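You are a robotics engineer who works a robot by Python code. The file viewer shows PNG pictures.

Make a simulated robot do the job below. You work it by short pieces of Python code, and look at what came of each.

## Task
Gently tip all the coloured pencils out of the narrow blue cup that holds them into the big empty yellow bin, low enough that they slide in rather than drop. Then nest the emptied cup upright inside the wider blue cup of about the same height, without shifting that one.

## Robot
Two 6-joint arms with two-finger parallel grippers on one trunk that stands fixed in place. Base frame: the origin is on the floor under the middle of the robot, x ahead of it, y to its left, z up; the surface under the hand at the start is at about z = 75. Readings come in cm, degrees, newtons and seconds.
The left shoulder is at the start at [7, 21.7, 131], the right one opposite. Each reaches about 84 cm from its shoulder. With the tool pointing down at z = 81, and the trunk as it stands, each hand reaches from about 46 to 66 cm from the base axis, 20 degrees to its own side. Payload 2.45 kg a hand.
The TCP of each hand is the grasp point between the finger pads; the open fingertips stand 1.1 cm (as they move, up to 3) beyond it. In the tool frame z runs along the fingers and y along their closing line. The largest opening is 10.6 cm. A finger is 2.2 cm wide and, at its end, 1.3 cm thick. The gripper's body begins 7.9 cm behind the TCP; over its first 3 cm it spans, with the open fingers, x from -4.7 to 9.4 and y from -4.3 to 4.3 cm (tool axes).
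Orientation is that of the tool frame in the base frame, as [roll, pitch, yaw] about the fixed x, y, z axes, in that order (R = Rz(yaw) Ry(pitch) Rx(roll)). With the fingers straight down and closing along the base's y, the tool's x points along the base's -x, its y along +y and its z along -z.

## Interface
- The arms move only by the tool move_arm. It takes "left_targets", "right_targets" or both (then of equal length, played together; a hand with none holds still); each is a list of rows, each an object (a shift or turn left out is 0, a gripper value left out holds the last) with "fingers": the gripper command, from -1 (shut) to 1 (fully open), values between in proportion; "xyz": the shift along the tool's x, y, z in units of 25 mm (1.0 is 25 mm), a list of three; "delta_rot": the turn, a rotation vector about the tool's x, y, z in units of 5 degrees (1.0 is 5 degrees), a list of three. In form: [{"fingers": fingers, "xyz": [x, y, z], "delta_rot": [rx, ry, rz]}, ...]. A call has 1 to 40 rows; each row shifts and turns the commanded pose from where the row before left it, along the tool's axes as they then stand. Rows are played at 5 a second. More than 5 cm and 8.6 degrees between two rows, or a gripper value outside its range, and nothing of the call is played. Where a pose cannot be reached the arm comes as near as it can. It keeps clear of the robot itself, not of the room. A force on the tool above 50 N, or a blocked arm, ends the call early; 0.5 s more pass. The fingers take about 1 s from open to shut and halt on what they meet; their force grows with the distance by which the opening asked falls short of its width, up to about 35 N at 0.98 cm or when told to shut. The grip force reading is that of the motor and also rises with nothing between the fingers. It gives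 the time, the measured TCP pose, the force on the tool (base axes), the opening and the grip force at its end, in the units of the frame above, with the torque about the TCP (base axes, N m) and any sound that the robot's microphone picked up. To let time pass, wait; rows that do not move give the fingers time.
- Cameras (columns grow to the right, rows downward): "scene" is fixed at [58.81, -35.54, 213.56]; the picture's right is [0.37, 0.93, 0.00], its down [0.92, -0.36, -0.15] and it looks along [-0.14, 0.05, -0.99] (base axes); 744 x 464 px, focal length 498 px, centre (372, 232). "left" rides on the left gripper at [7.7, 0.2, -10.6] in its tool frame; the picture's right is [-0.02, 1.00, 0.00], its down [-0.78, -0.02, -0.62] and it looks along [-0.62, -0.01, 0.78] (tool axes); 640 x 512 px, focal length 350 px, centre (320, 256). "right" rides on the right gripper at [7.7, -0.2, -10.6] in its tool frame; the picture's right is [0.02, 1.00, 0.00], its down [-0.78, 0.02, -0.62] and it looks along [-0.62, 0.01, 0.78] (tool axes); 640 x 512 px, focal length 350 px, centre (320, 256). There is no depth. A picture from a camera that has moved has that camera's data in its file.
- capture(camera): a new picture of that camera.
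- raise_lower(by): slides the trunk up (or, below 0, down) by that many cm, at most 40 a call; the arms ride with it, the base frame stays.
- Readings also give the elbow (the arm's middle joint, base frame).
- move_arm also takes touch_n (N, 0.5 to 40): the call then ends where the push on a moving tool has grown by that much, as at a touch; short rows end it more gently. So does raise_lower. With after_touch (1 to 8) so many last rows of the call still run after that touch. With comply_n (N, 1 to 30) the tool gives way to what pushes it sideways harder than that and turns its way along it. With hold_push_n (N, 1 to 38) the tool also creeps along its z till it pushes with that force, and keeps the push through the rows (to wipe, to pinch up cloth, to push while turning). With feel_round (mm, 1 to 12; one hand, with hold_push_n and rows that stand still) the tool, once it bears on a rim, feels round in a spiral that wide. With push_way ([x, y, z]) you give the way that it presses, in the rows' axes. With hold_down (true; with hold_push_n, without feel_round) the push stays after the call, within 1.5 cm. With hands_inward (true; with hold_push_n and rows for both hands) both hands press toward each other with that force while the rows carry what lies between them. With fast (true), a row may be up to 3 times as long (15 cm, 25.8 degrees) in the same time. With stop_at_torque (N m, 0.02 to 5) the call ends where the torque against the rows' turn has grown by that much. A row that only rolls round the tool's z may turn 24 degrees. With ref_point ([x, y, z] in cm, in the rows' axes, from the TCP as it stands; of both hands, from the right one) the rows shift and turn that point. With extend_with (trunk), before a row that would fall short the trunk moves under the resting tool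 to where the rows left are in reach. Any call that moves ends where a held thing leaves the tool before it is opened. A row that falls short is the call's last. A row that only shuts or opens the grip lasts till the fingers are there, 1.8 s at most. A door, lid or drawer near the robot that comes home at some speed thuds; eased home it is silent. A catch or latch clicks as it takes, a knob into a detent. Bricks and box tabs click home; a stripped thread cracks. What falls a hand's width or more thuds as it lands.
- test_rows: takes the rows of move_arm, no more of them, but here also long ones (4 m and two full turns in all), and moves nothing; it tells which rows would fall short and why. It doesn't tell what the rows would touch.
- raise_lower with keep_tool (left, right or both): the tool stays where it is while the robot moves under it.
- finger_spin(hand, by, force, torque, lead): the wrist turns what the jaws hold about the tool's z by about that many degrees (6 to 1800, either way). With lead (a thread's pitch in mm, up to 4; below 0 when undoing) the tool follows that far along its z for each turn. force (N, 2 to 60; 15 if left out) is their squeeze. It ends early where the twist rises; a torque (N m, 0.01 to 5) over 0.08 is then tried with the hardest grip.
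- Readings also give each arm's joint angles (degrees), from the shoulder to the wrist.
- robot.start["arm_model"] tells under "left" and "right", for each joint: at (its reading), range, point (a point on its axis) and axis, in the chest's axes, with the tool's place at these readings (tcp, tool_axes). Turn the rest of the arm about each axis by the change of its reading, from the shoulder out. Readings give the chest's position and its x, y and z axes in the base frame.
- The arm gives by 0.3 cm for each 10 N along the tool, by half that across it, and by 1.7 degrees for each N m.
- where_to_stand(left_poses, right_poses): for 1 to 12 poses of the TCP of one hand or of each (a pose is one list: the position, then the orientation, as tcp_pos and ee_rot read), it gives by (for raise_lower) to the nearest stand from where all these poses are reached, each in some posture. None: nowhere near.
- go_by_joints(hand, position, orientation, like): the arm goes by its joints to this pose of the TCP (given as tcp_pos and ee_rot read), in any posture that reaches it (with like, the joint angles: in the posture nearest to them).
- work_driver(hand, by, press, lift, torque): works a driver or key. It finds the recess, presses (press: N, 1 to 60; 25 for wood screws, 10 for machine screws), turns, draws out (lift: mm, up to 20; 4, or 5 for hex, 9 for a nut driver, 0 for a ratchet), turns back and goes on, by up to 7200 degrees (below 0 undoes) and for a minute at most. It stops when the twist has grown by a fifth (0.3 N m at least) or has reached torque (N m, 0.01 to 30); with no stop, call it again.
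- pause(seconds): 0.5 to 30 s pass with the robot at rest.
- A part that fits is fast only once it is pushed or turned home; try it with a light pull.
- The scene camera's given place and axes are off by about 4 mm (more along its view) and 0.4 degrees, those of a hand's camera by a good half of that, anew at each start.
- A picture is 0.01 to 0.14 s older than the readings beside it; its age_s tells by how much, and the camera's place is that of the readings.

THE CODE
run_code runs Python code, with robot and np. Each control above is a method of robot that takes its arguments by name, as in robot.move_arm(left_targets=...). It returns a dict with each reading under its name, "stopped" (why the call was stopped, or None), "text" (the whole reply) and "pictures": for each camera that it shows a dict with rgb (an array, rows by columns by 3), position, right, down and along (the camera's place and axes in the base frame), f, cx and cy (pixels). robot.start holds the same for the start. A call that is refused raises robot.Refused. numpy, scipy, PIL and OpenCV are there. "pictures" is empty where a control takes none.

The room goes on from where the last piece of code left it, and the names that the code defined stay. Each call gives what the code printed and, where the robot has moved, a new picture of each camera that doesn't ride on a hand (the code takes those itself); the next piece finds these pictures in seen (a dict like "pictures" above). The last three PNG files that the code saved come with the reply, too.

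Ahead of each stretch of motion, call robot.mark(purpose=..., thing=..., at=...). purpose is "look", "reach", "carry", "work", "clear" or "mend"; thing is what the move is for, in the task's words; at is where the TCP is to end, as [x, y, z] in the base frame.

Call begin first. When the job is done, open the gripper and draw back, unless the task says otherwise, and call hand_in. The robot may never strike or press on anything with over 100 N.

Request:
begin()

```text
The code runs in /workdir/runs/start0.
t: 0.0
left_tcp_pos: [40.18, 33.61, 122.76]
left_ee_rot: [-180.0, -0.1, 179.8]
left_wrist_force: [0.3, 0.4, 0.3]
left_moment: [0.02, 0.03, 0.0]
left_finger_gap: 10.57
left_finger_force: 0.1
left_joint angles: [0.1, 137.0, 0.0, 117.1, 133.7, -70.6, 19.2]
left_elbow: [9.88, 42.23, 152.92]
right_tcp_pos: [25.69, -77.6, 126.92]
right_ee_rot: [180.0, 0.0, 180.0]
right_wrist_force: [0.4, -0.2, 0.5]
right_moment: [0.0, 0.01, 0.0]
right_finger_gap: 10.58
right_finger_force: 0.1
right_joint angles: [-1.6, 107.6, 0.0, 32.9, 101.2, -103.7, -55.6]
right_elbow: [10.21, -49.94, 139.78]
trunk travel left (down, up): [-78.3, 15.7]
chest position: [0.14, -0.27, 131.53]
chest axes: [[1.0, 0.0, -0.0017], [0.0, 1.0, 0.0012], [0.0017, -0.0012, 1.0]]
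at 0 s; pictures: scene
```

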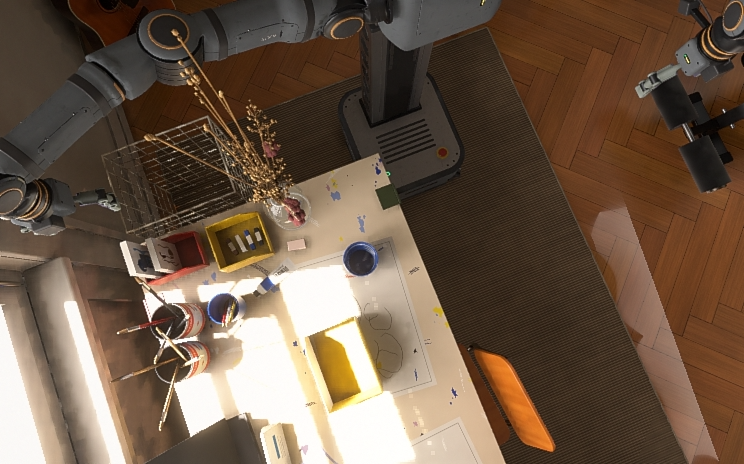

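```python
from PIL import Image
import cv2
print(robot.start.keys())
print(robot.start['arm_model'])
def save(p,name,scale=1,crop=None):
    im=Image.fromarray(np.asarray(p['rgb']).astype(np.uint8))
    if crop: im=im.crop(crop)
    if scale!=1: im=im.resize((int(im.width*scale),int(im.height*scale)),Image.LANCZOS)
    im.save(name)
S=robot.capture(camera='scene')['pictures']['scene']
L=robot.capture(camera='left')['pictures']['left']
Rr=robot.capture(camera='right')['pictures']['right']
for p in (S,L,Rr): print({k:v for k,v in p.items() if k!='rgb'})
save(S,'s.png',3.5,(100,140,460,464))
save(L,'l.png',1.5);save(Rr,'r.png',1.5)
```

```text
dict_keys(['stopped', 'text', 't', 'left_tcp_pos', 'left_ee_rot', 'left_wrist_force', 'left_moment', 'left_finger_gap', 'left_finger_force', 'left_joint angles', 'left_elbow', 'right_tcp_pos', 'right_ee_rot', 'right_wrist_force', 'right_moment', 'right_finger_gap', 'right_finger_force', 'right_joint angles', 'right_elbow', 'trunk travel left (down, up)', 'chest position', 'chest axes', 'pictures', 'arm_model'])
{'left': {'at': [0.08, 137.03, 0.0, 117.11, 133.73, -70.55, 19.17], 'range': [[-66.0, 170.0], [-23.0, 147.0], [0.0, 0.0], [2.0, 144.0], [-164.0, 164.0], [-115.0, 55.0], [-172.0, 172.0]], 'point': [[6.78, 14.92, -0.46], [6.78, 21.82, -0.47], [6.76, 27.91, 6.06], [9.67, 42.13, 21.29], [20.2, 40.72, 19.81], [39.74, 33.9, 12.57], [39.75, 33.89, 7.07]], 'axis': [[0.0, -1.0, 0.0012], [1.0, 0.0, 0.0031], [0.0, 0.0, 0.0], [0.0021, 0.7309, -0.6825], [-0.8911, 0.3111, 0.3303], [-0.3293, -0.9442, 0.0007], [-0.0024, 0.0016, 1.0]], 'slides': [False, False, False, False, False, False, False], 'tcp': [39.79, 33.86, -9.13], 'tool_axes': [[-1.0, 0.0009, -0.0024], [0.0009, 1.0, -0.0016], [0.0024, -0.0016, -1.0]]}, 'right': {'at': [-1.62, 107.61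, 0.0, 32.86, 101.17, -103.75, -55.55], 'range': [[-66.0, 170.0], [-23.0, 147.0], [0.0, 0.0], [2.0, 144.0], [-164.0, 164.0], [-115.0, 55.0], [-172.0, 172.0]], 'point': [[6.78, -14.62, -0.43], [6.78, -21.52, -0.42], [6.85, -30.02, 2.29], [9.97, -49.87, 8.54], [13.17, -59.66, 11.57], [25.21, -77.2, 16.85], [25.22, -77.21, 11.35]], 'axis': [[0.0, -1.0, 0.0012], [-0.9996, 0.0, 0.0265], [0.0, 0.0, 0.0], [0.0253, 0.3037, 0.9524], [0.5492, -0.8003, 0.2406], [-0.8244, -0.566, -0.0011], [0.0026, -0.0019, -1.0]], 'slides': [False, False, False, False, False, False, False], 'tcp': [25.26, -77.25, -4.85], 'tool_axes': [[-1.0, -0.0004, -0.0026], [-0.0004, 1.0, -0.0019], [0.0026, -0.0019, -1.0]]}}
{'position': array([ 58.81, -35.54, 213.56]), 'right': array([0.3669, 0.9303, 0.    ]), 'down': array([ 0.9199, -0.3628, -0.1488]), 'along': array([-0.1384,  0.0546, -0.9889]), 'f': 498.4, 'cx': 372.0, 'cy': 232.0, 'age_s': 0.078}
{'position': array([ 32.4 ,  33.77, 133.26]), 'right': array([2.310e-02, 9.997e-01, 2.000e-04]), 'down': array([ 0.7839, -0.0183,  0.6207]), 'along': array([ 0.6205, -0.0142, -0.7841]), 'f': 350.3, 'cx': 320.0, 'cy': 256.0, 'age_s': 0.088}
{'position': array([ 18.01, -77.73, 137.55]), 'right': array([-2.240e-02,  9.998e-01, -2.000e-04]), 'down': array([0.7832, 0.0178, 0.6216]), 'along': array([ 0.6214,  0.0138, -0.7834]), 'f': 350.3, 'cx': 320.0, 'cy': 256.0, 'age_s': 0.077}
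at 0 s; pictures: s.png, l.png, r.png
```

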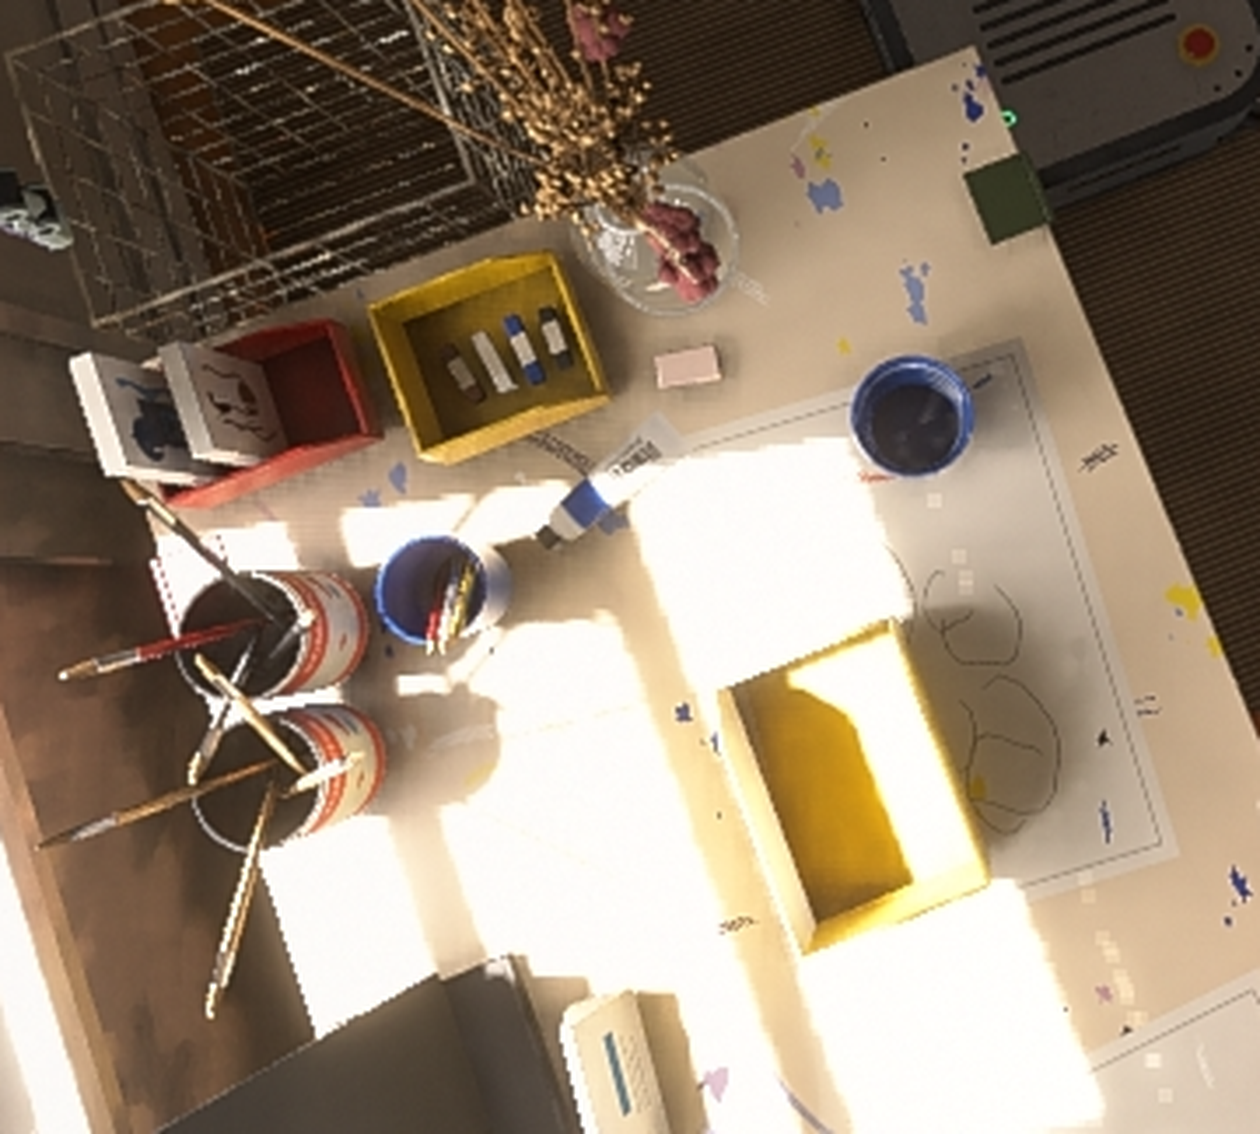

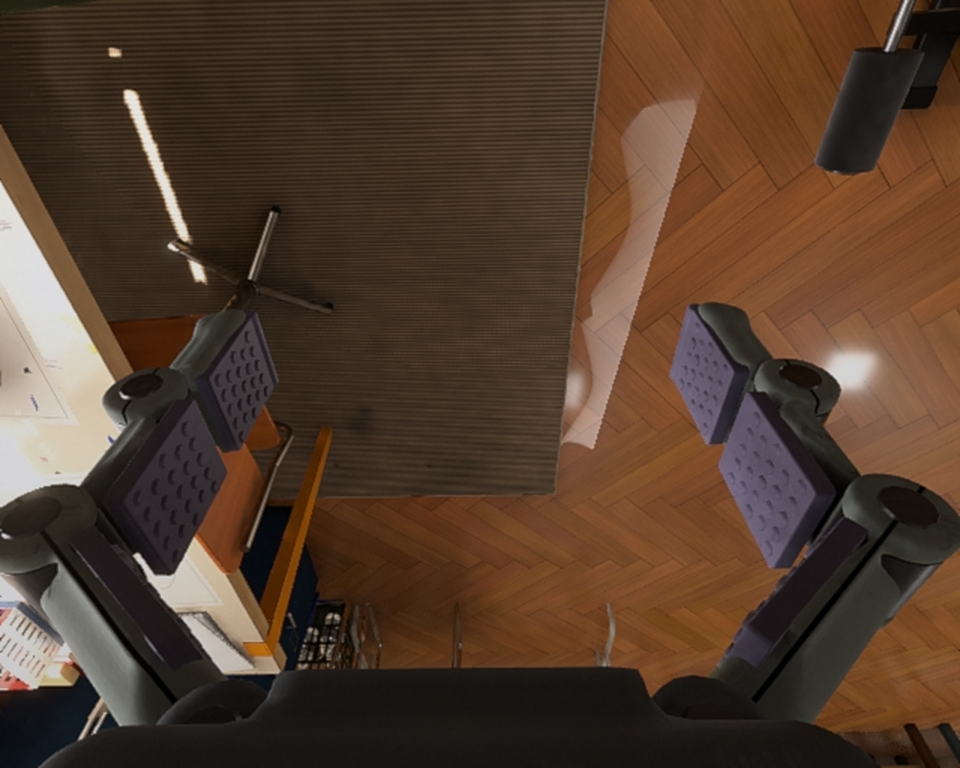

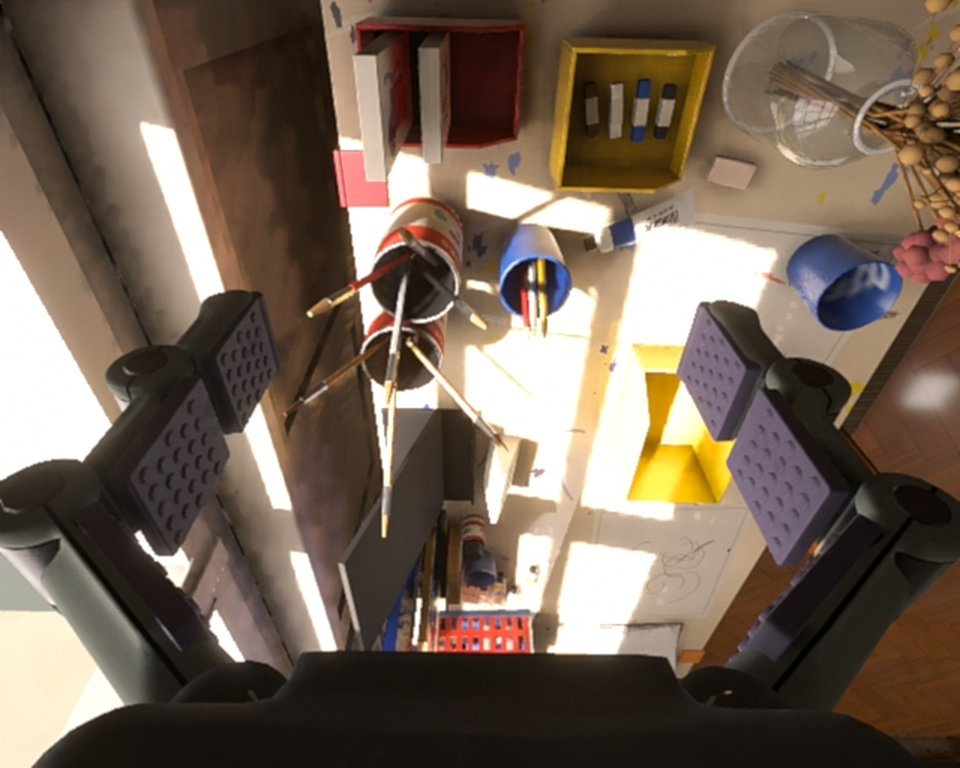

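```python
from PIL import ImageDraw
def grid(p,name,crop,scale,step=10,gamma=1):
    a=np.asarray(p['rgb']).astype(float)/255
    a=(a**gamma*255).astype(np.uint8)
    im=Image.fromarray(a).crop(crop)
    im=im.resize((int(im.width*scale),int(im.height*scale)),Image.BICUBIC)
    d=ImageDraw.Draw(im)
    for x in range((crop[0]//step+1)*step,crop[2],step):
        X=(x-crop[0]+.5)*scale; d.line([X,0,X,8],fill=(0,255,0)); d.text((X-8,9),str(x),fill=(0,255,0))
        for y in range((crop[1]//step+1)*step,crop[3],step):
            Y=(y-crop[1]+.5)*scale; d.ellipse([X-1,Y-1,X+1,Y+1],fill=(0,255,0))
    for y in range((crop[1]//step+1)*step,crop[3],step):
        Y=(y-crop[1]+.5)*scale; d.line([0,Y,8,Y],fill=(0,255,0)); d.text((9,Y-5),str(y),fill=(0,255,0))
    im.save(name); return im
grid(S,'a.png',(190,225,400,345),6)
grid(Rr,'b.png',(310,130,410,240),9)
grid(Rr,'c.png',(510,135,620,235),9)
```

```text
at 0 s; pictures: a.png, b.png, c.png
```

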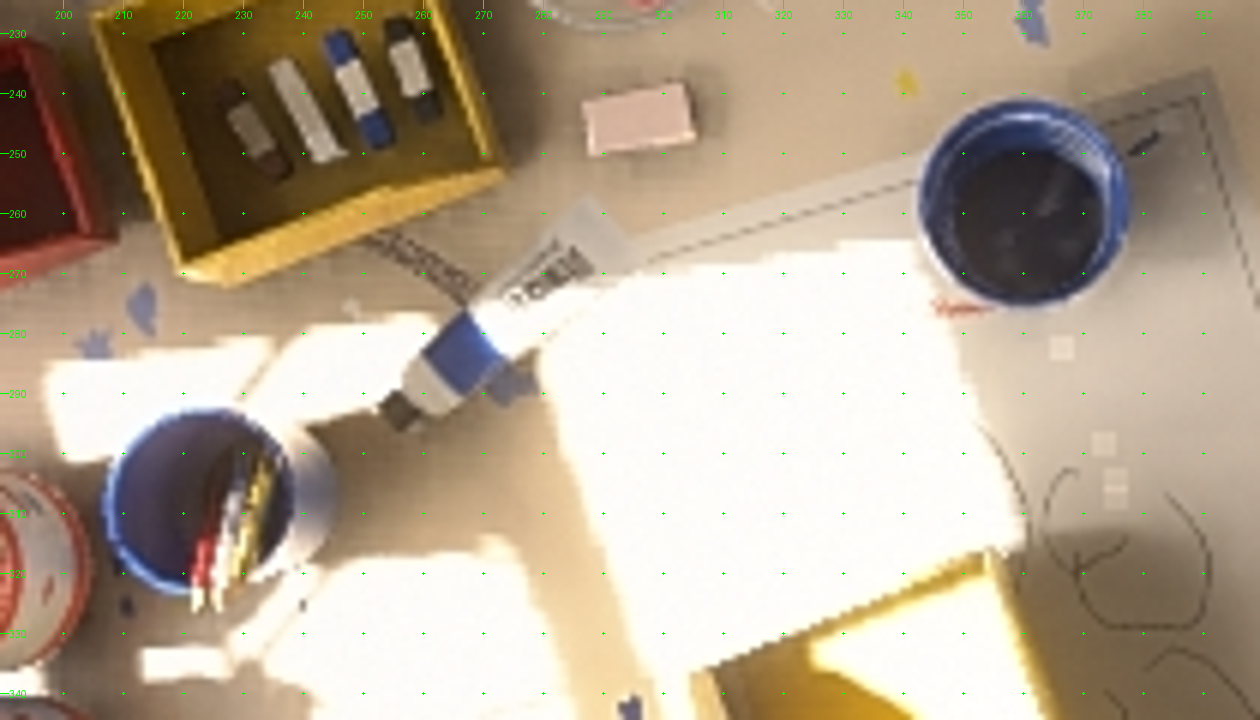

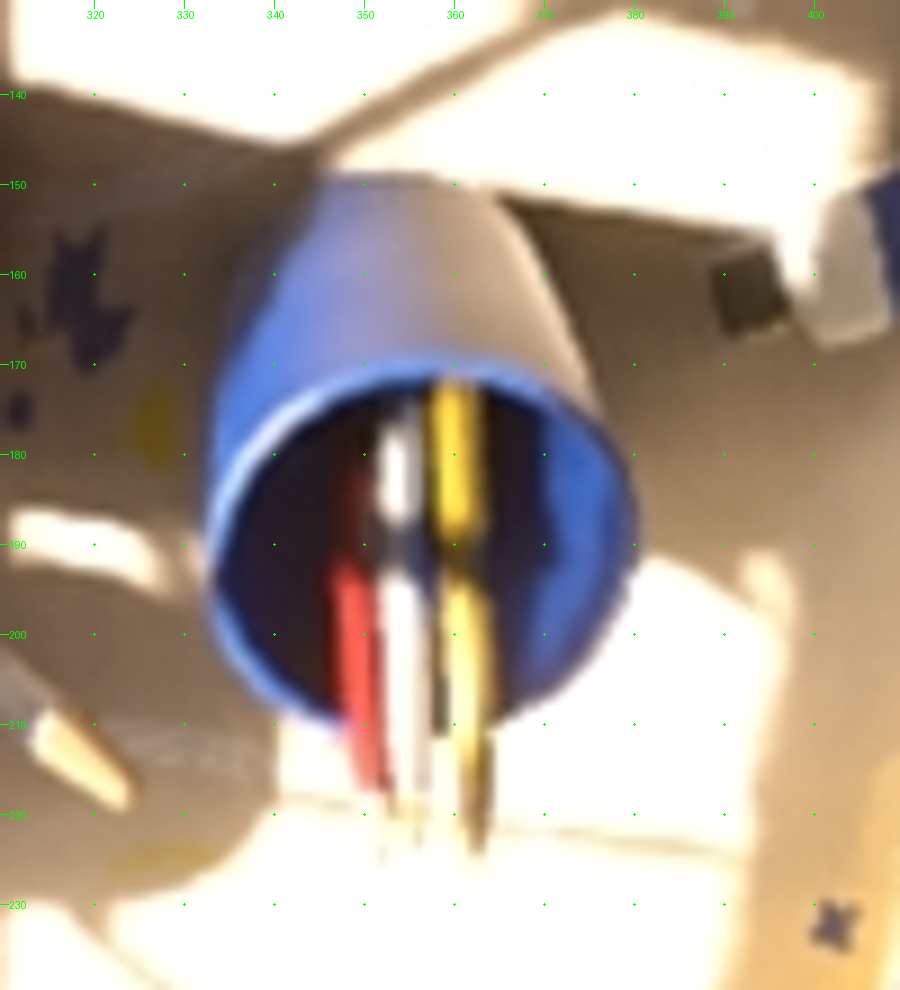

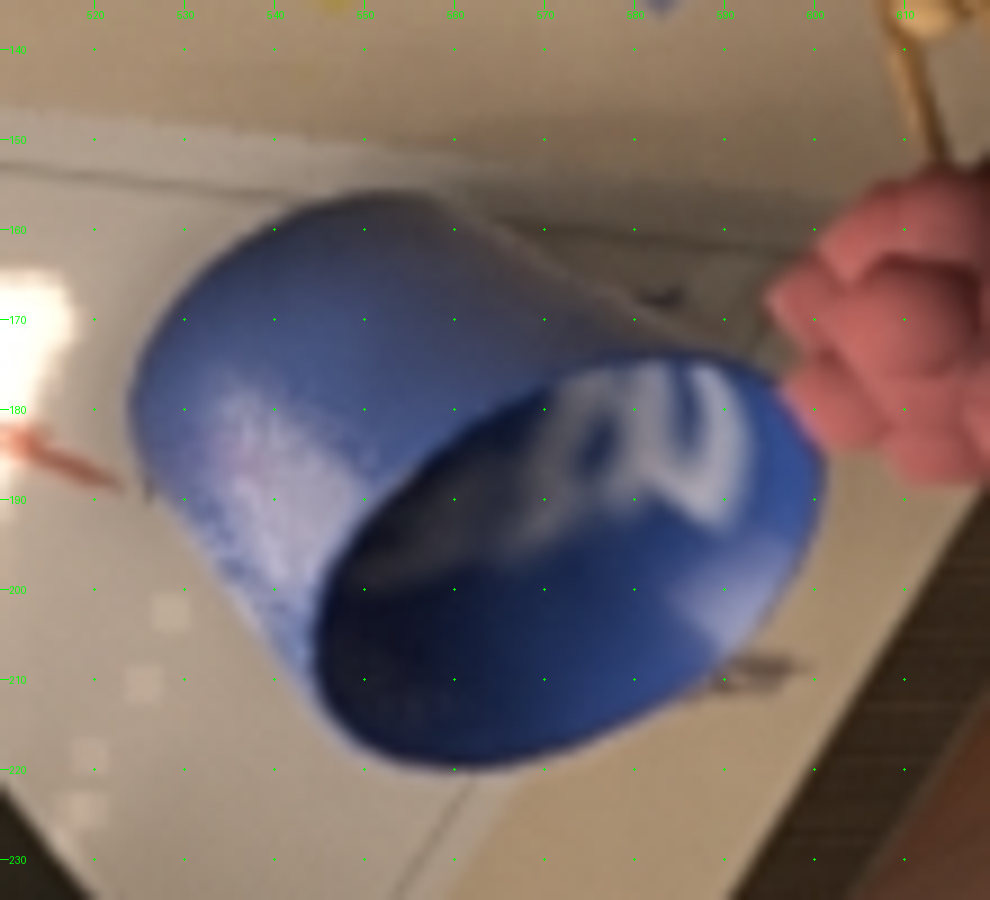

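```python
from scipy.optimize import least_squares
from scipy.spatial.transform import Rotation as Rot
np.set_printoptions(precision=2,suppress=True,linewidth=150)
def ray(p,u,v):
    d=np.array(p['along'])+np.array(p['right'])*(u-p['cx'])/p['f']+np.array(p['down'])*(v-p['cy'])/p['f']
    return np.array(p['position'],float),d/np.linalg.norm(d)
def onz(p,u,v,z):
    o,d=ray(p,u,v); return o+d*(z-o[2])/d[2]
def proj(p,X):
    X=np.asarray(X,float)-p['position']
    w=X@p['along']; return np.stack([p['cx']+p['f']*(X@p['right'])/w,p['cy']+p['f']*(X@p['down'])/w],-1)
def tri(*obs):
    A=np.zeros((3,3));b=np.zeros(3)
    for p,u,v in obs:
        o,d=ray(p,u,v);M=np.eye(3)-np.outer(d,d);A+=M;b+=M@o
    X=np.linalg.solve(A,b)
    return X,[round(float(np.linalg.norm(proj(p,X)-[u,v])),1) for p,u,v in obs]
print('mark',tri((S,294.5,342),(Rr,402.3,232.3)))
print('mark sq',tri((S,366.3,282.5),(Rr,528.5,202.5)))
print('mark dk',tri((S,380,248.5),(Rr,583,167.5)))
print('mark hash',tri((S,414,270.5),(Rr,593,209.5)))
print('cap',tri((S,256,293),(Rr,392.5,162)))
def fitcirc(obs,x0):
    def f(x):
        r=[]
        for p,pts in obs:
            for u,v in pts:
                X=onz(p,u,v,x[2]); r.append(np.hypot(*(X[:2]-x[:2]))-x[3])
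        return r
    s=least_squares(f,x0);return s.x,np.std(s.fun)
nS=[(206.3,308),(222.5,292.5),(238.7,307),(211,297),(211,319.5),(234,297),(220,323.7)]
nR=[(332.3,192),(358,169.2),(380.3,188),(340,175.5),(375,176),(337,205.5),(346,210.5),(366,209.5),(375,203)]
wS=[(342.5,258),(360,240.7),(377.9,258),(360,275.6),(348,245.5),(372.5,245.7),(372.5,270.5),(348,270.7)]
wR=[(544,206),(562,220.3),(601.3,187),(584,173.5),(560,183),(549,193.5),(580,215.3),(594,202.5),(549,216.5)]
print(fitcirc([(S,nS),(Rr,nR)],[45,-70,85,4]))
print(fitcirc([(S,wS),(Rr,wR)],[45,-35,85,4]))
grid(S,'a.png',(285,300,405,425),8,gamma=2)
grid(Rr,'b.png',(380,210,520,360),7,gamma=2)
grid(S,'c.png',(130,15,330,245),5)
```

```text
mark (array([ 60.05, -58.84,  75.55]), [1.5, 1.9])
mark sq (array([ 52.25, -34.75,  75.57]), [1.1, 1.8])
mark dk (array([ 44.72, -27.61,  75.6 ]), [0.4, 0.6])
mark hash (array([ 53.81, -21.07,  75.51]), [0.1, 0.2])
cap (array([ 43.85, -63.75,  76.79]), [0.9, 1.4])
(array([ 45.25, -71.05,  85.87,   3.98]), np.float64(0.15620197055358678))
(array([ 46.2 , -33.94,  84.61,   4.51]), np.float64(0.2088427067439004))
at 0 s; pictures: a.png, b.png, c.png
```

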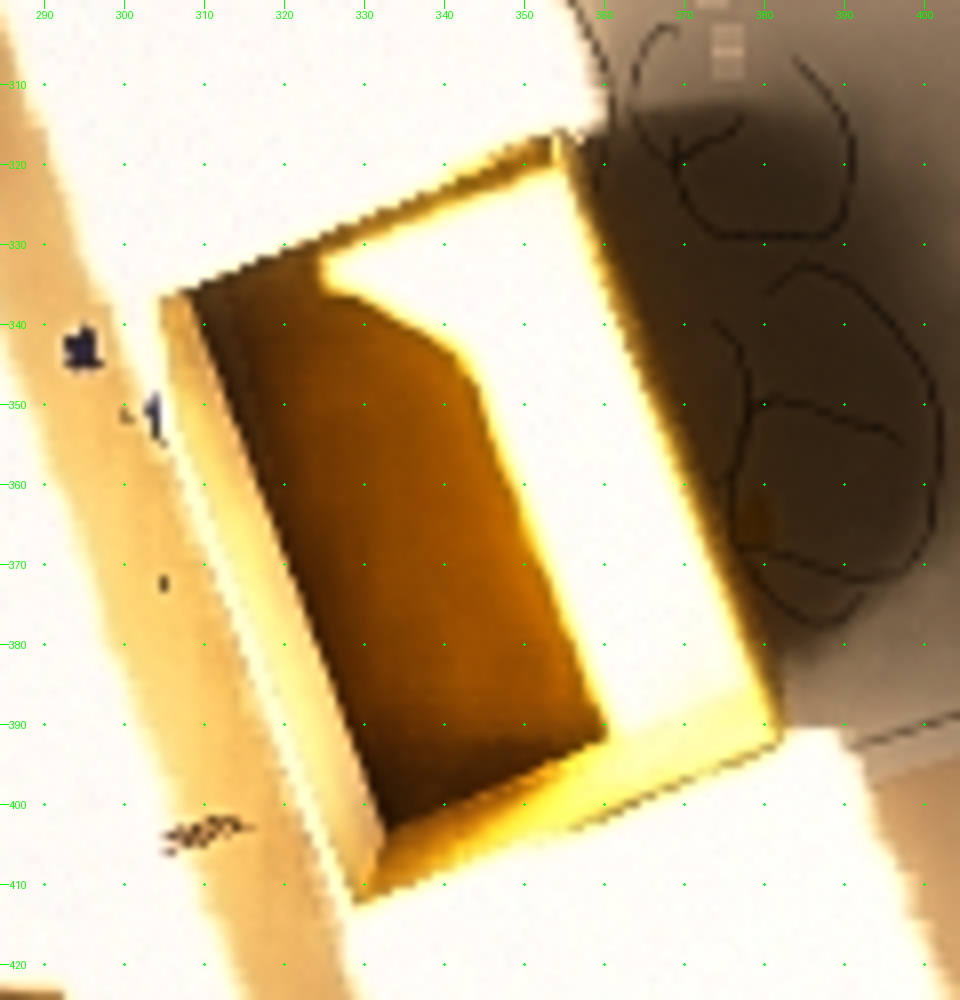

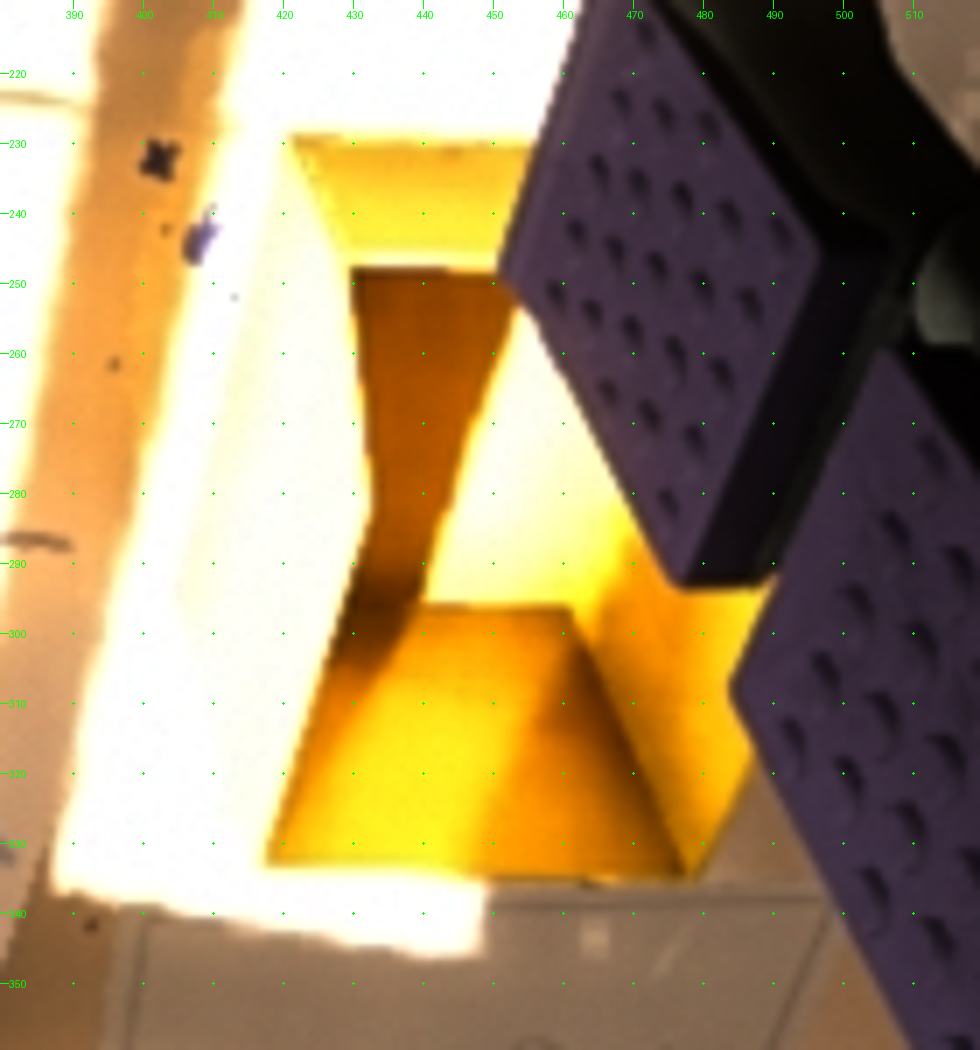

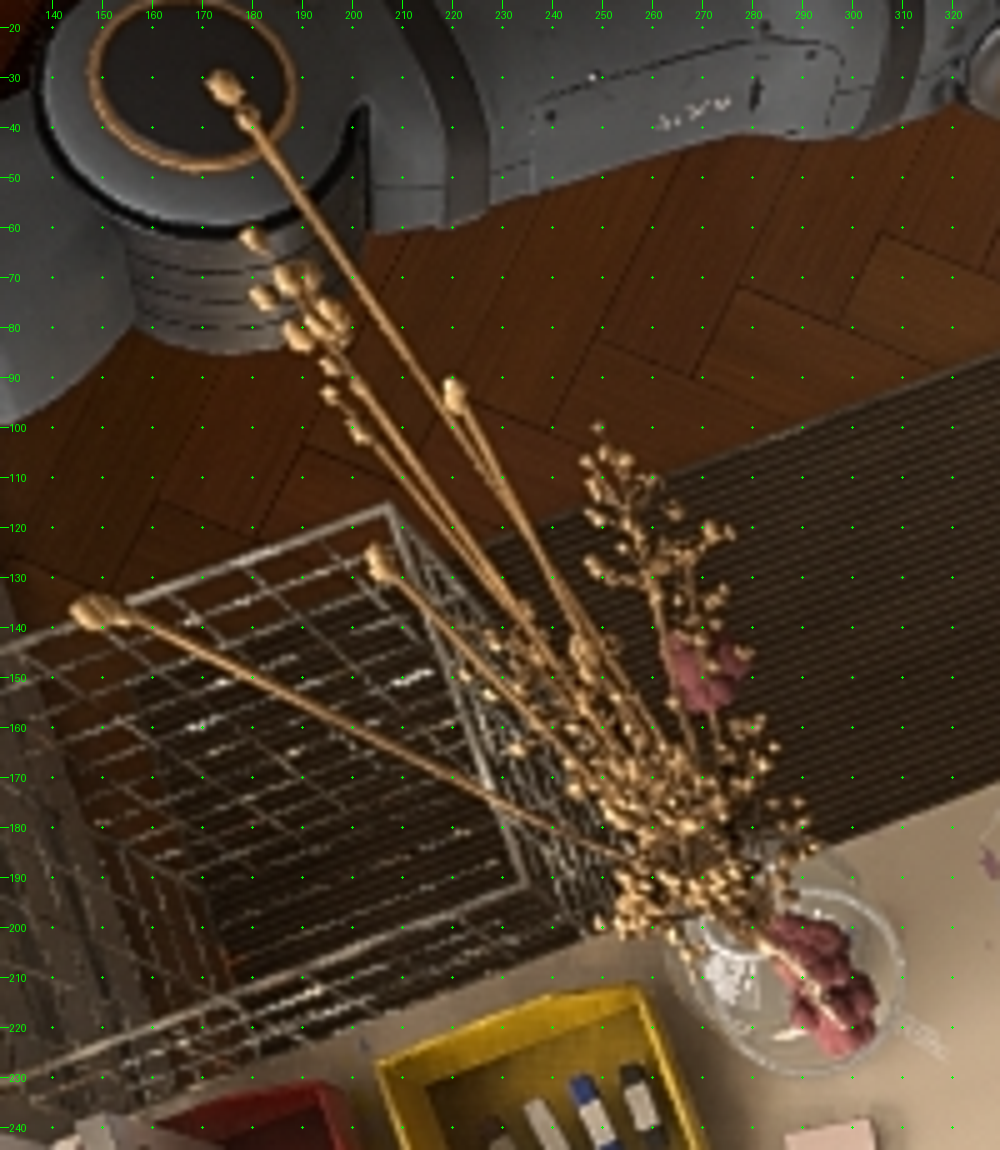

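```python
print('bin far -y top',tri((S,328.7,412.5),(Rr,417.5,333)))
print('bin far +y top',tri((S,382.3,392),(Rr,479,335.3)))
print('bin near -y top',tri((S,307.5,336),(Rr,429.5,247.5)))
print('bin near -y bottom',onz(Rr,421,229,75.3), 'inner far +y floor',onz(Rr,461,296.5,75.6))
for z in (80,82,84): print(z,onz(S,355,316,z),onz(S,304.5,337,z),onz(Rr,429.5,247.5,z))
for z in (85,87): print('knee',onz(Rr,432.5,281,z))
grid(Rr,'a.png',(440,0,640,200),5,gamma=0.8)
grid(Rr,'b.png',(180,0,490,240),4,20,gamma=0.8)
grid(S,'c.png',(100,195,320,440),5,gamma=0.9)
```

```text
bin far -y top (array([ 78.58, -54.75,  87.67]), [0.9, 1.0])
bin far +y top (array([ 78.95, -40.95,  87.7 ]), [1.2, 1.4])
bin near -y top (array([ 59.87, -54.3 ,  80.99]), [1.8, 2.4])
bin near -y bottom [ 59.53 -55.22  75.3 ] inner far +y floor [ 79.2  -41.32  75.6 ]
80 [ 59.35 -40.58  80.  ] [ 59.56 -54.89  80.  ] [ 60.92 -54.24  80.  ]
82 [ 59.35 -40.51  82.  ] [ 59.55 -54.6   82.  ] [ 59.43 -55.06  82.  ]
84 [ 59.34 -40.43  84.  ] [ 59.53 -54.31  84.  ] [ 57.94 -55.88  84.  ]
knee [ 65.65 -53.83  85.  ]
knee [ 63.84 -54.74  87.  ]
at 0 s; pictures: a.png, b.png, c.png
```

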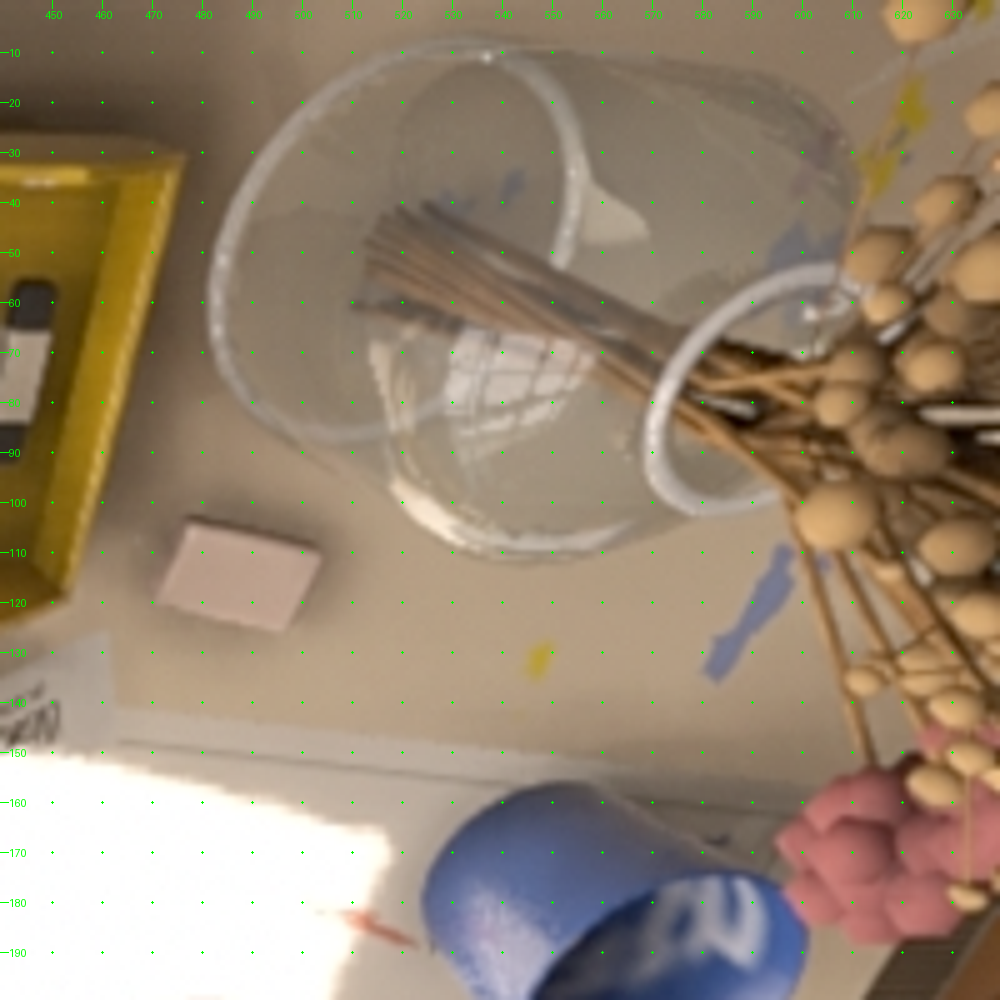

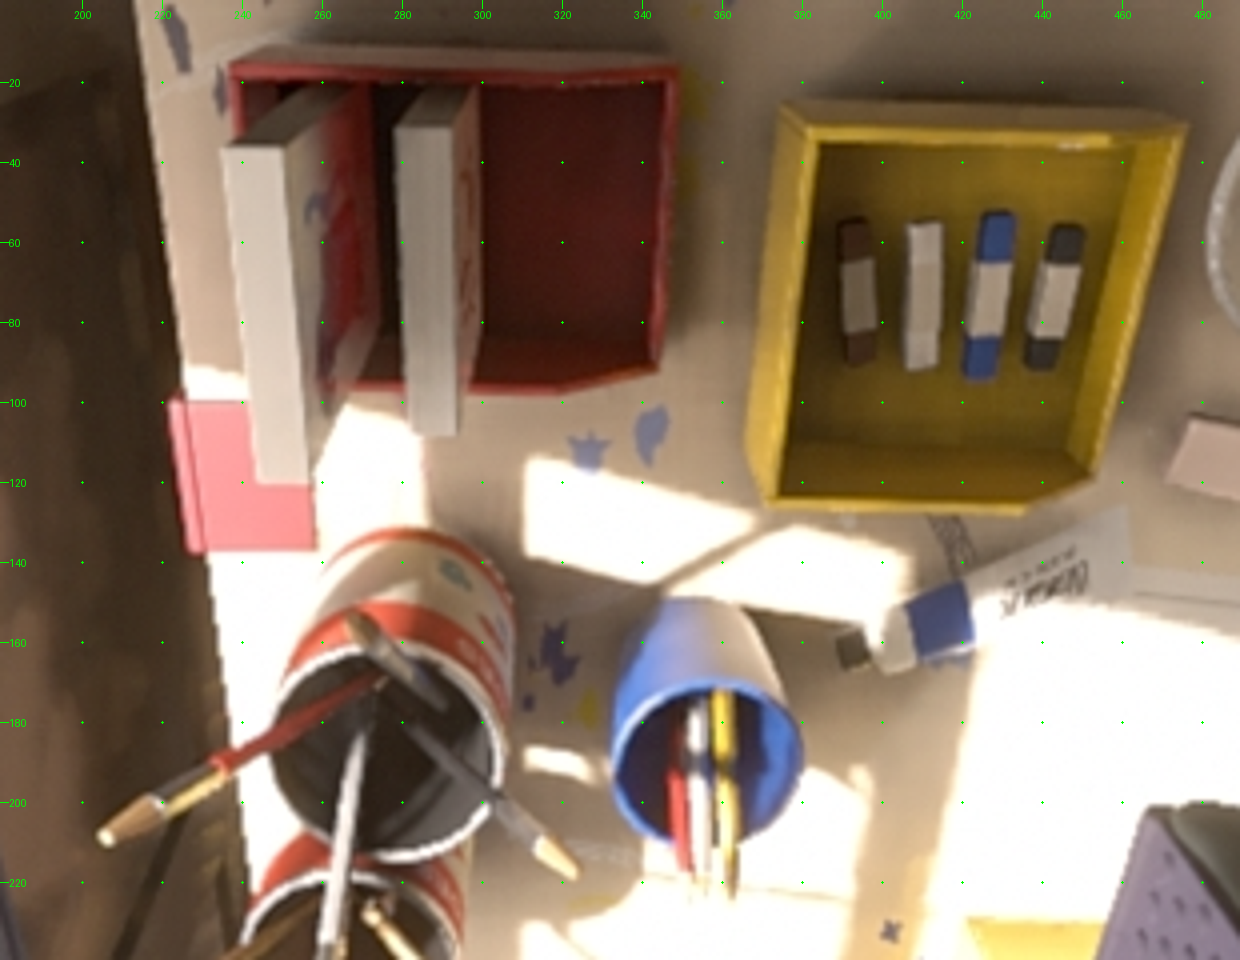

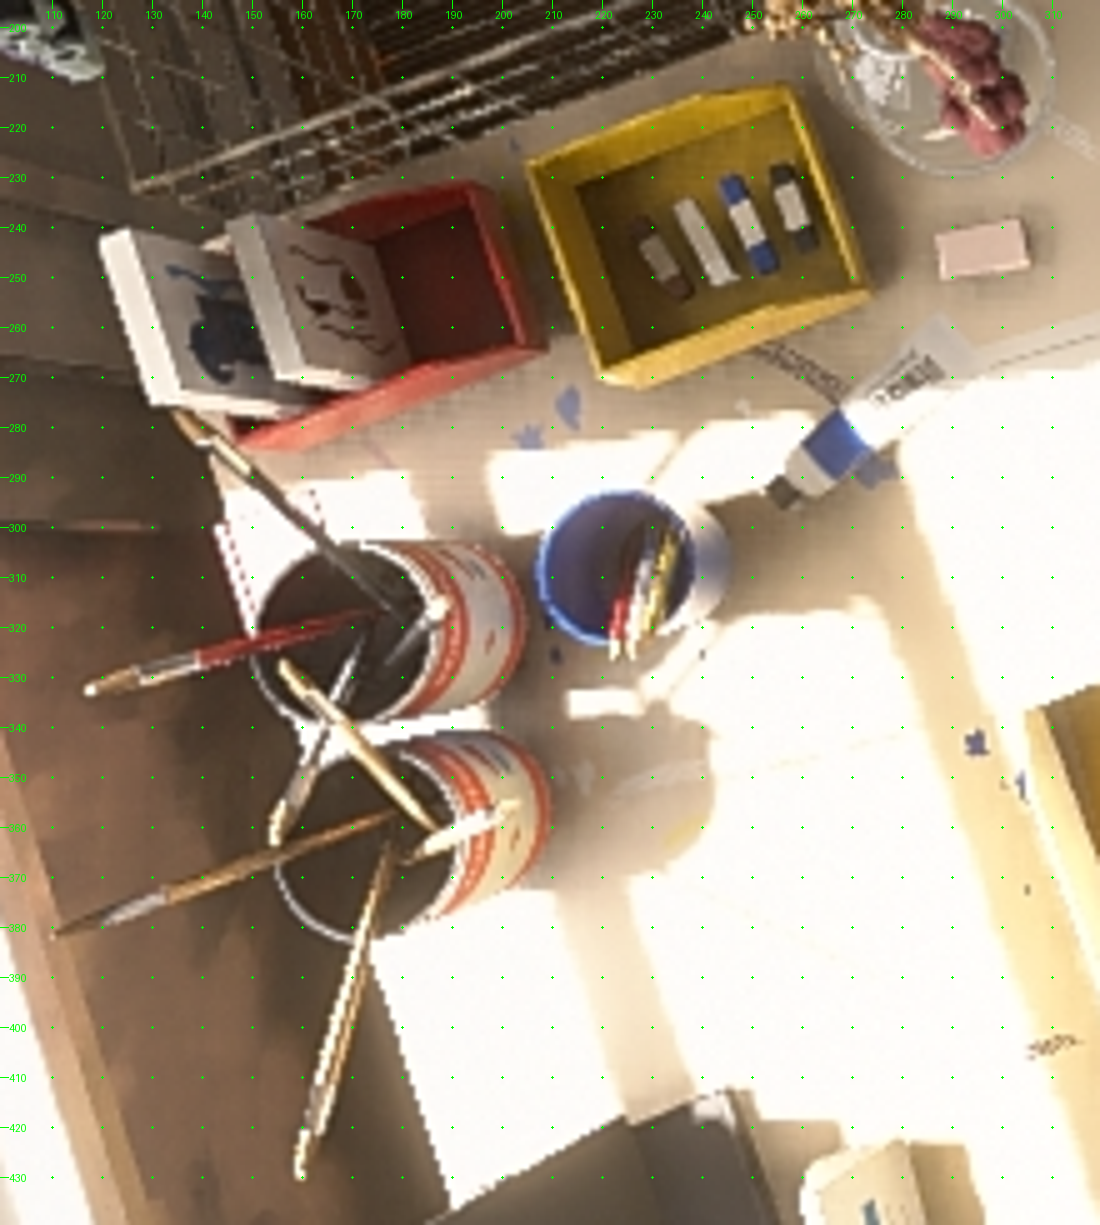

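```python
T=lambda n,a,b: print(n,*tri((S,*a),(Rr,*b)))
T('sy1',(205,227),(381,31));T('sy2',(219.5,270),(372,126));T('sy3',(257,211.5),(476,31));T('sy4',(272,252.5),(453,119))
T('red1',(194,230.5),(349,17));T('red2',(205,264.5),(344,92))
T('book1a',(150,238),(292,31));T('book1b',(160,269),(293.5,108))
T('book2a',(125,240.5),(250,36));T('book2b',(136,274),(256,120))
T('brushA',(187,314),(324,219));T('brushB',(134,276),(266,153));T('brushC',(116.5,332.5),(204,210));T('brushD',(203,355),(338,298))
T('pencil y',(225.5,326),(362.5,224.5));T('pencil r',(222.3,326),(352,225))
T('pink',(296,218),(617,172))
T('neck',(278,197),(594,77))
print('vase base',onz(Rr,518.5,48,75.3),onz(Rr,481,60,75.3),onz(Rr,556,38,75.3))
c1S=[(150,321),(168,302.5),(187,321),(168,339.5)];c1R=[(247,188),(277,160.5),(305.5,188),(279,215)]
print('can',fitcirc([(S,c1S),(Rr,c1R)],[45,-84,88,4]))
for z in (50,60,70,75,80): print('basket',z,onz(S,207,116,z),onz(S,235,191,z),onz(S,126,232,z),onz(S,102,153,z))
print('table corner',onz(S,378,153,75.3),onz(S,250,201,75.3),onz(S,498,463,75.3))
print('wall/sill',onz(Rr,214,0,75.3),onz(Rr,240,230,75.3))
grid(S,'a.png',(0,0,260,464),2.6,20,gamma=0.7)
grid(S,'b.png',(200,0,520,240),3.5,20,gamma=0.6)
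```

```text
sy1 [ 23.13 -69.34  82.59] [1.0, 2.4]
sy2 [ 35.41 -69.26  83.27] [0.7, 1.3]
sy3 [ 23.24 -55.49  79.05] [0.6, 1.4]
sy4 [ 35.38 -55.55  78.94] [0.7, 1.3]
red1 [ 21.94 -73.42  78.91] [1.1, 2.4]
red2 [ 31.74 -73.56  78.82] [0.6, 1.1]
book1a [ 22.75 -80.77  90.61] [0.2, 0.4]
book1b [ 31.06 -80.79  90.75] [0.2, 0.4]
book2a [ 22.71 -84.63  95.87] [0.5, 1.2]
book2b [ 31.17 -84.83  95.38] [0.7, 1.2]
brushA [ 44.52 -76.46  95.61] [0.6, 1.0]
brushB [ 32.79 -83.04 101.13] [0.9, 1.8]
brushC [ 42.68 -92.54  96.84] [1.1, 1.7]
brushD [ 54.92 -74.15 100.85] [0.5, 0.8]
pencil y [ 49.75 -70.33  89.3 ] [1.5, 2.1]
pencil r [ 49.7  -71.6   89.08] [0.8, 1.1]
pink [ 33.91 -44.42 101.45] [0.9, 2.3]
neck [ 25.85 -47.15  94.82] [0.3, 1.0]
vase base [ 25.77 -46.96  75.3 ] [ 27.52 -52.23  75.3 ] [ 24.33 -41.76  75.3 ]
can (array([ 43.63, -83.7 ,  88.74,   4.56]), np.float64(0.17404495272650308))
basket 50 [-22.43 -64.5   50.  ] [  6.07 -64.22  50.  ] [   5.97 -102.46   50.  ] [ -23.02 -101.94   50.  ]
basket 60 [-17.46 -62.73  60.  ] [  9.29 -62.47  60.  ] [  9.2  -98.36  60.  ] [-18.02 -97.88  60.  ]
basket 70 [-12.49 -60.96  70.  ] [ 12.52 -60.72  70.  ] [ 12.43 -94.27  70.  ] [-13.02 -93.82  70.  ]
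basket 75 [-10.01 -60.07  75.  ] [ 14.13 -59.84  75.  ] [ 14.04 -92.23  75.  ] [-10.52 -91.79  75.  ]
basket 80 [ -7.53 -59.19  80.  ] [ 15.74 -58.96  80.  ] [ 15.66 -90.18  80.  ] [ -8.01 -89.76  80.  ]
table corner [ 18.74 -17.88  75.3 ] [ 18.53 -56.79  75.3 ] [108.57 -19.64  75.3 ]
wall/sill [ 20.82 -92.91  75.3 ] [ 60.67 -93.93  75.3 ]
at 0 s; pictures: a.png, b.png
```

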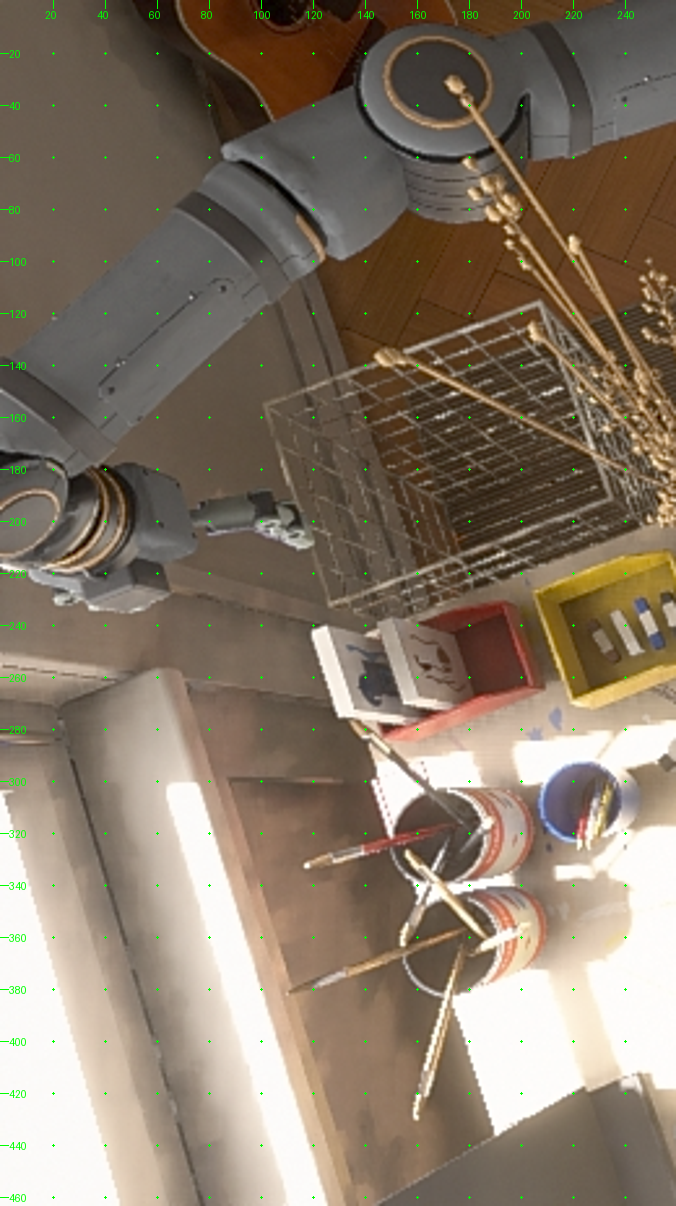

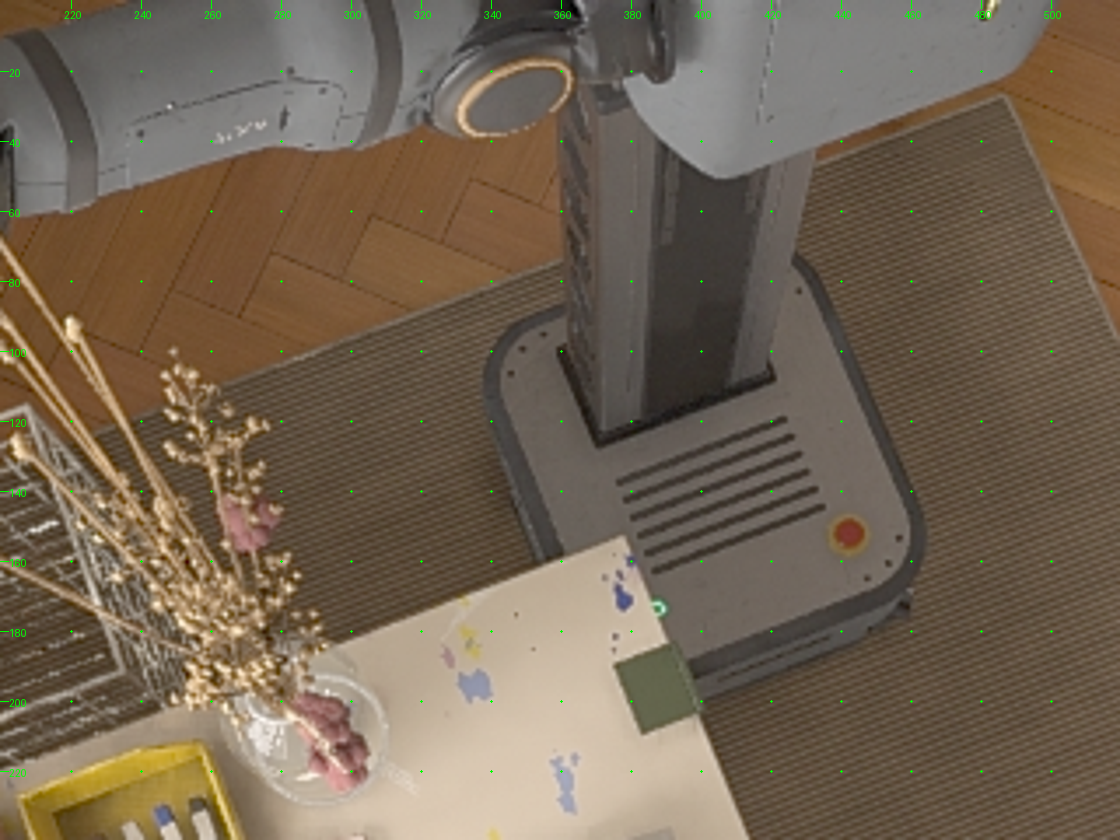

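```python
AM=robot.start['arm_model']
CH0=np.array(robot.start['chest position']);CA=np.array(robot.start['chest axes']).T
def rodr(a,t):
    K=np.array([[0,-a[2],a[1]],[a[2],0,-a[0]],[-a[1],a[0],0]]);return np.eye(3)+np.sin(t)*K+(1-np.cos(t))*K@K
JI=[0,1,3,4,5,6]
MD={h:dict(at=np.array(AM[h]['at']),P=np.array(AM[h]['point']),A=np.array([np.array(a)/(np.linalg.norm(a) or 1) for a in AM[h]['axis']]),tcp=np.array(AM[h]['tcp']),T=Rot.from_matrix(np.array(AM[h]['tool_axes']).T).as_matrix(),rng=np.array(AM[h]['range'])) for h in AM}
def fk(q,dz=0,h='right',jac=False):
    m=MD[h];R=CA.copy();t=CH0+[0,0,dz];pts=[];ax=[]
    for k,i in enumerate(JI):
        pts.append(R@m['P'][i]+t);ax.append(R@m['A'][i])
        Ri=rodr(m['A'][i],np.radians(q[k]-m['at'][i]))
        t=t+R@(m['P'][i]-Ri@m['P'][i]);R=R@Ri
    p=R@m['tcp']+t;pts=np.array(pts);ax=np.array(ax)
    if jac: return p,R@m['T'],pts,np.vstack([np.cross(ax,p-pts).T,ax.T*20])
    return p,R@m['T'],pts
def ik(p,R,q0,dz=0,h='right',n=60,lim=True):
    q=np.array(q0,float);rg=MD[h]['rng'][JI]
    for _ in range(n):
        pp,RR,pts,J=fk(q,dz,h,True)
        e=np.r_[p-pp,Rot.from_matrix(R@RR.T).as_rotvec()*20]
        if np.linalg.norm(e)<0.01:break
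        dq=np.degrees(J.T@np.linalg.solve(J@J.T+0.3*np.eye(6),e))
        q+=dq*min(1,20/np.abs(dq).max())
        if lim:q=np.clip(q,rg[:,0],rg[:,1])
    return q,np.linalg.norm(e)
def RM(e): return Rot.from_euler('xyz',e,degrees=True).as_matrix()
def EU(R): return Rot.from_matrix(R).as_euler('xyz',degrees=True)
Rz=lambda d:rodr([0,0,1],np.radians(d));Ry=lambda d:rodr([0,1,0],np.radians(d));Rx=lambda d:rodr([1,0,0],np.radians(d))
st=robot.start
def pose(s,h='right'): return np.array(s[h+'_tcp_pos'],float),RM(s[h+'_ee_rot'])
def qof(s,h='right'): return np.array(s[h+'_joint angles'])[JI]
print(fk(qof(st))[0],fk(qof(st,'left'),0,'left')[0])
def rows_from(p0,R0,poses,fingers=None):
    rows=[]
    for i,(p,R) in enumerate(poses):
        r={'xyz':list(map(float,R0.T@(p-p0)/2.5)),'delta_rot':list(map(float,Rot.from_matrix(R0.T@R).as_rotvec(degrees=True)/5))}
        if fingers is not None:
            f=fingers[i] if hasattr(fingers,'__len__') else fingers
            if f is not None:r['fingers']=float(f)
        rows.append(r);p0,R0=p,R
    return rows
def line(p0,R0,p1,R1,n,ease=True):
    rv=Rot.from_matrix(R0.T@R1).as_rotvec();out=[]
    for i in range(1,n+1):
        s=i/n
        if ease:s=0.5*s+0.5*(3*s*s-2*s**3)
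        out.append((p0+(np.array(p1)-p0)*s,R0@Rot.from_rotvec(rv*s).as_matrix()))
    return out
RD=np.diag([-1.,1,-1])
pl,Rl=pose(st,'left')
for tp,yaw,tl in [((30,20,118),-20,-85),((30,20,125),-20,-80),((32,18,130),-22,-75),((28,20,114),-20,-88)]:
    R1=Rz(yaw)@Rx(tl)@RD;q=qof(st,'left')
    for p,R in line(pl,Rl,np.array(tp,float),R1,15): q,e=ik(p,R,q,0,'left')
    cam=dict(position=np.array(tp)+R1@[7.7,.2,-10.6],right=R1@[-.02,1,0],down=R1@[-.78,-.02,-.62],along=R1@[-.62,-.01,.78],f=350,cx=320,cy=256)
    print(tp,q,e,cam['position'],proj(cam,[[25,-45,165],[10,-45,130],[26,-47,95],[46,-34,85],[68,-47,82]]).round().tolist())
```

```text
[ 25.43 -77.51 126.54] [ 39.91  33.62 122.38]
(30, 20, 118) [-28.11 104.26 115.93 164.   -79.02 -30.3 ] 1.9049766515881104 [ 26.38  32.57 118.72] [[60.0, 146.0], [227.0, 54.0], [401.0, 132.0], [466.0, 233.0], [446.0, 301.0]]
(30, 20, 125) [-10.87 103.14 119.48 164.   -77.08 -13.26] 5.23731734712256 [ 26.35  32.48 126.64] [[60.0, 152.0], [233.0, 55.0], [404.0, 128.0], [473.0, 223.0], [451.0, 291.0]]
(32, 18, 130) [ -2.94 112.11 115.96 164.   -84.45 -11.16] 10.60220345551198 [ 28.72  30.43 132.55] [[46.0, 161.0], [228.0, 55.0], [400.0, 126.0], [475.0, 214.0], [452.0, 286.0]]
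(28, 20, 114) [-31.94  93.95 115.91 164.   -80.06 -29.93] 0.6804448309221779 [ 24.39  32.59 114.17] [[66.0, 151.0], [227.0, 65.0], [399.0, 144.0], [460.0, 247.0], [443.0, 314.0]]
at 0 s; pictures: none, as the robot has not moved
```

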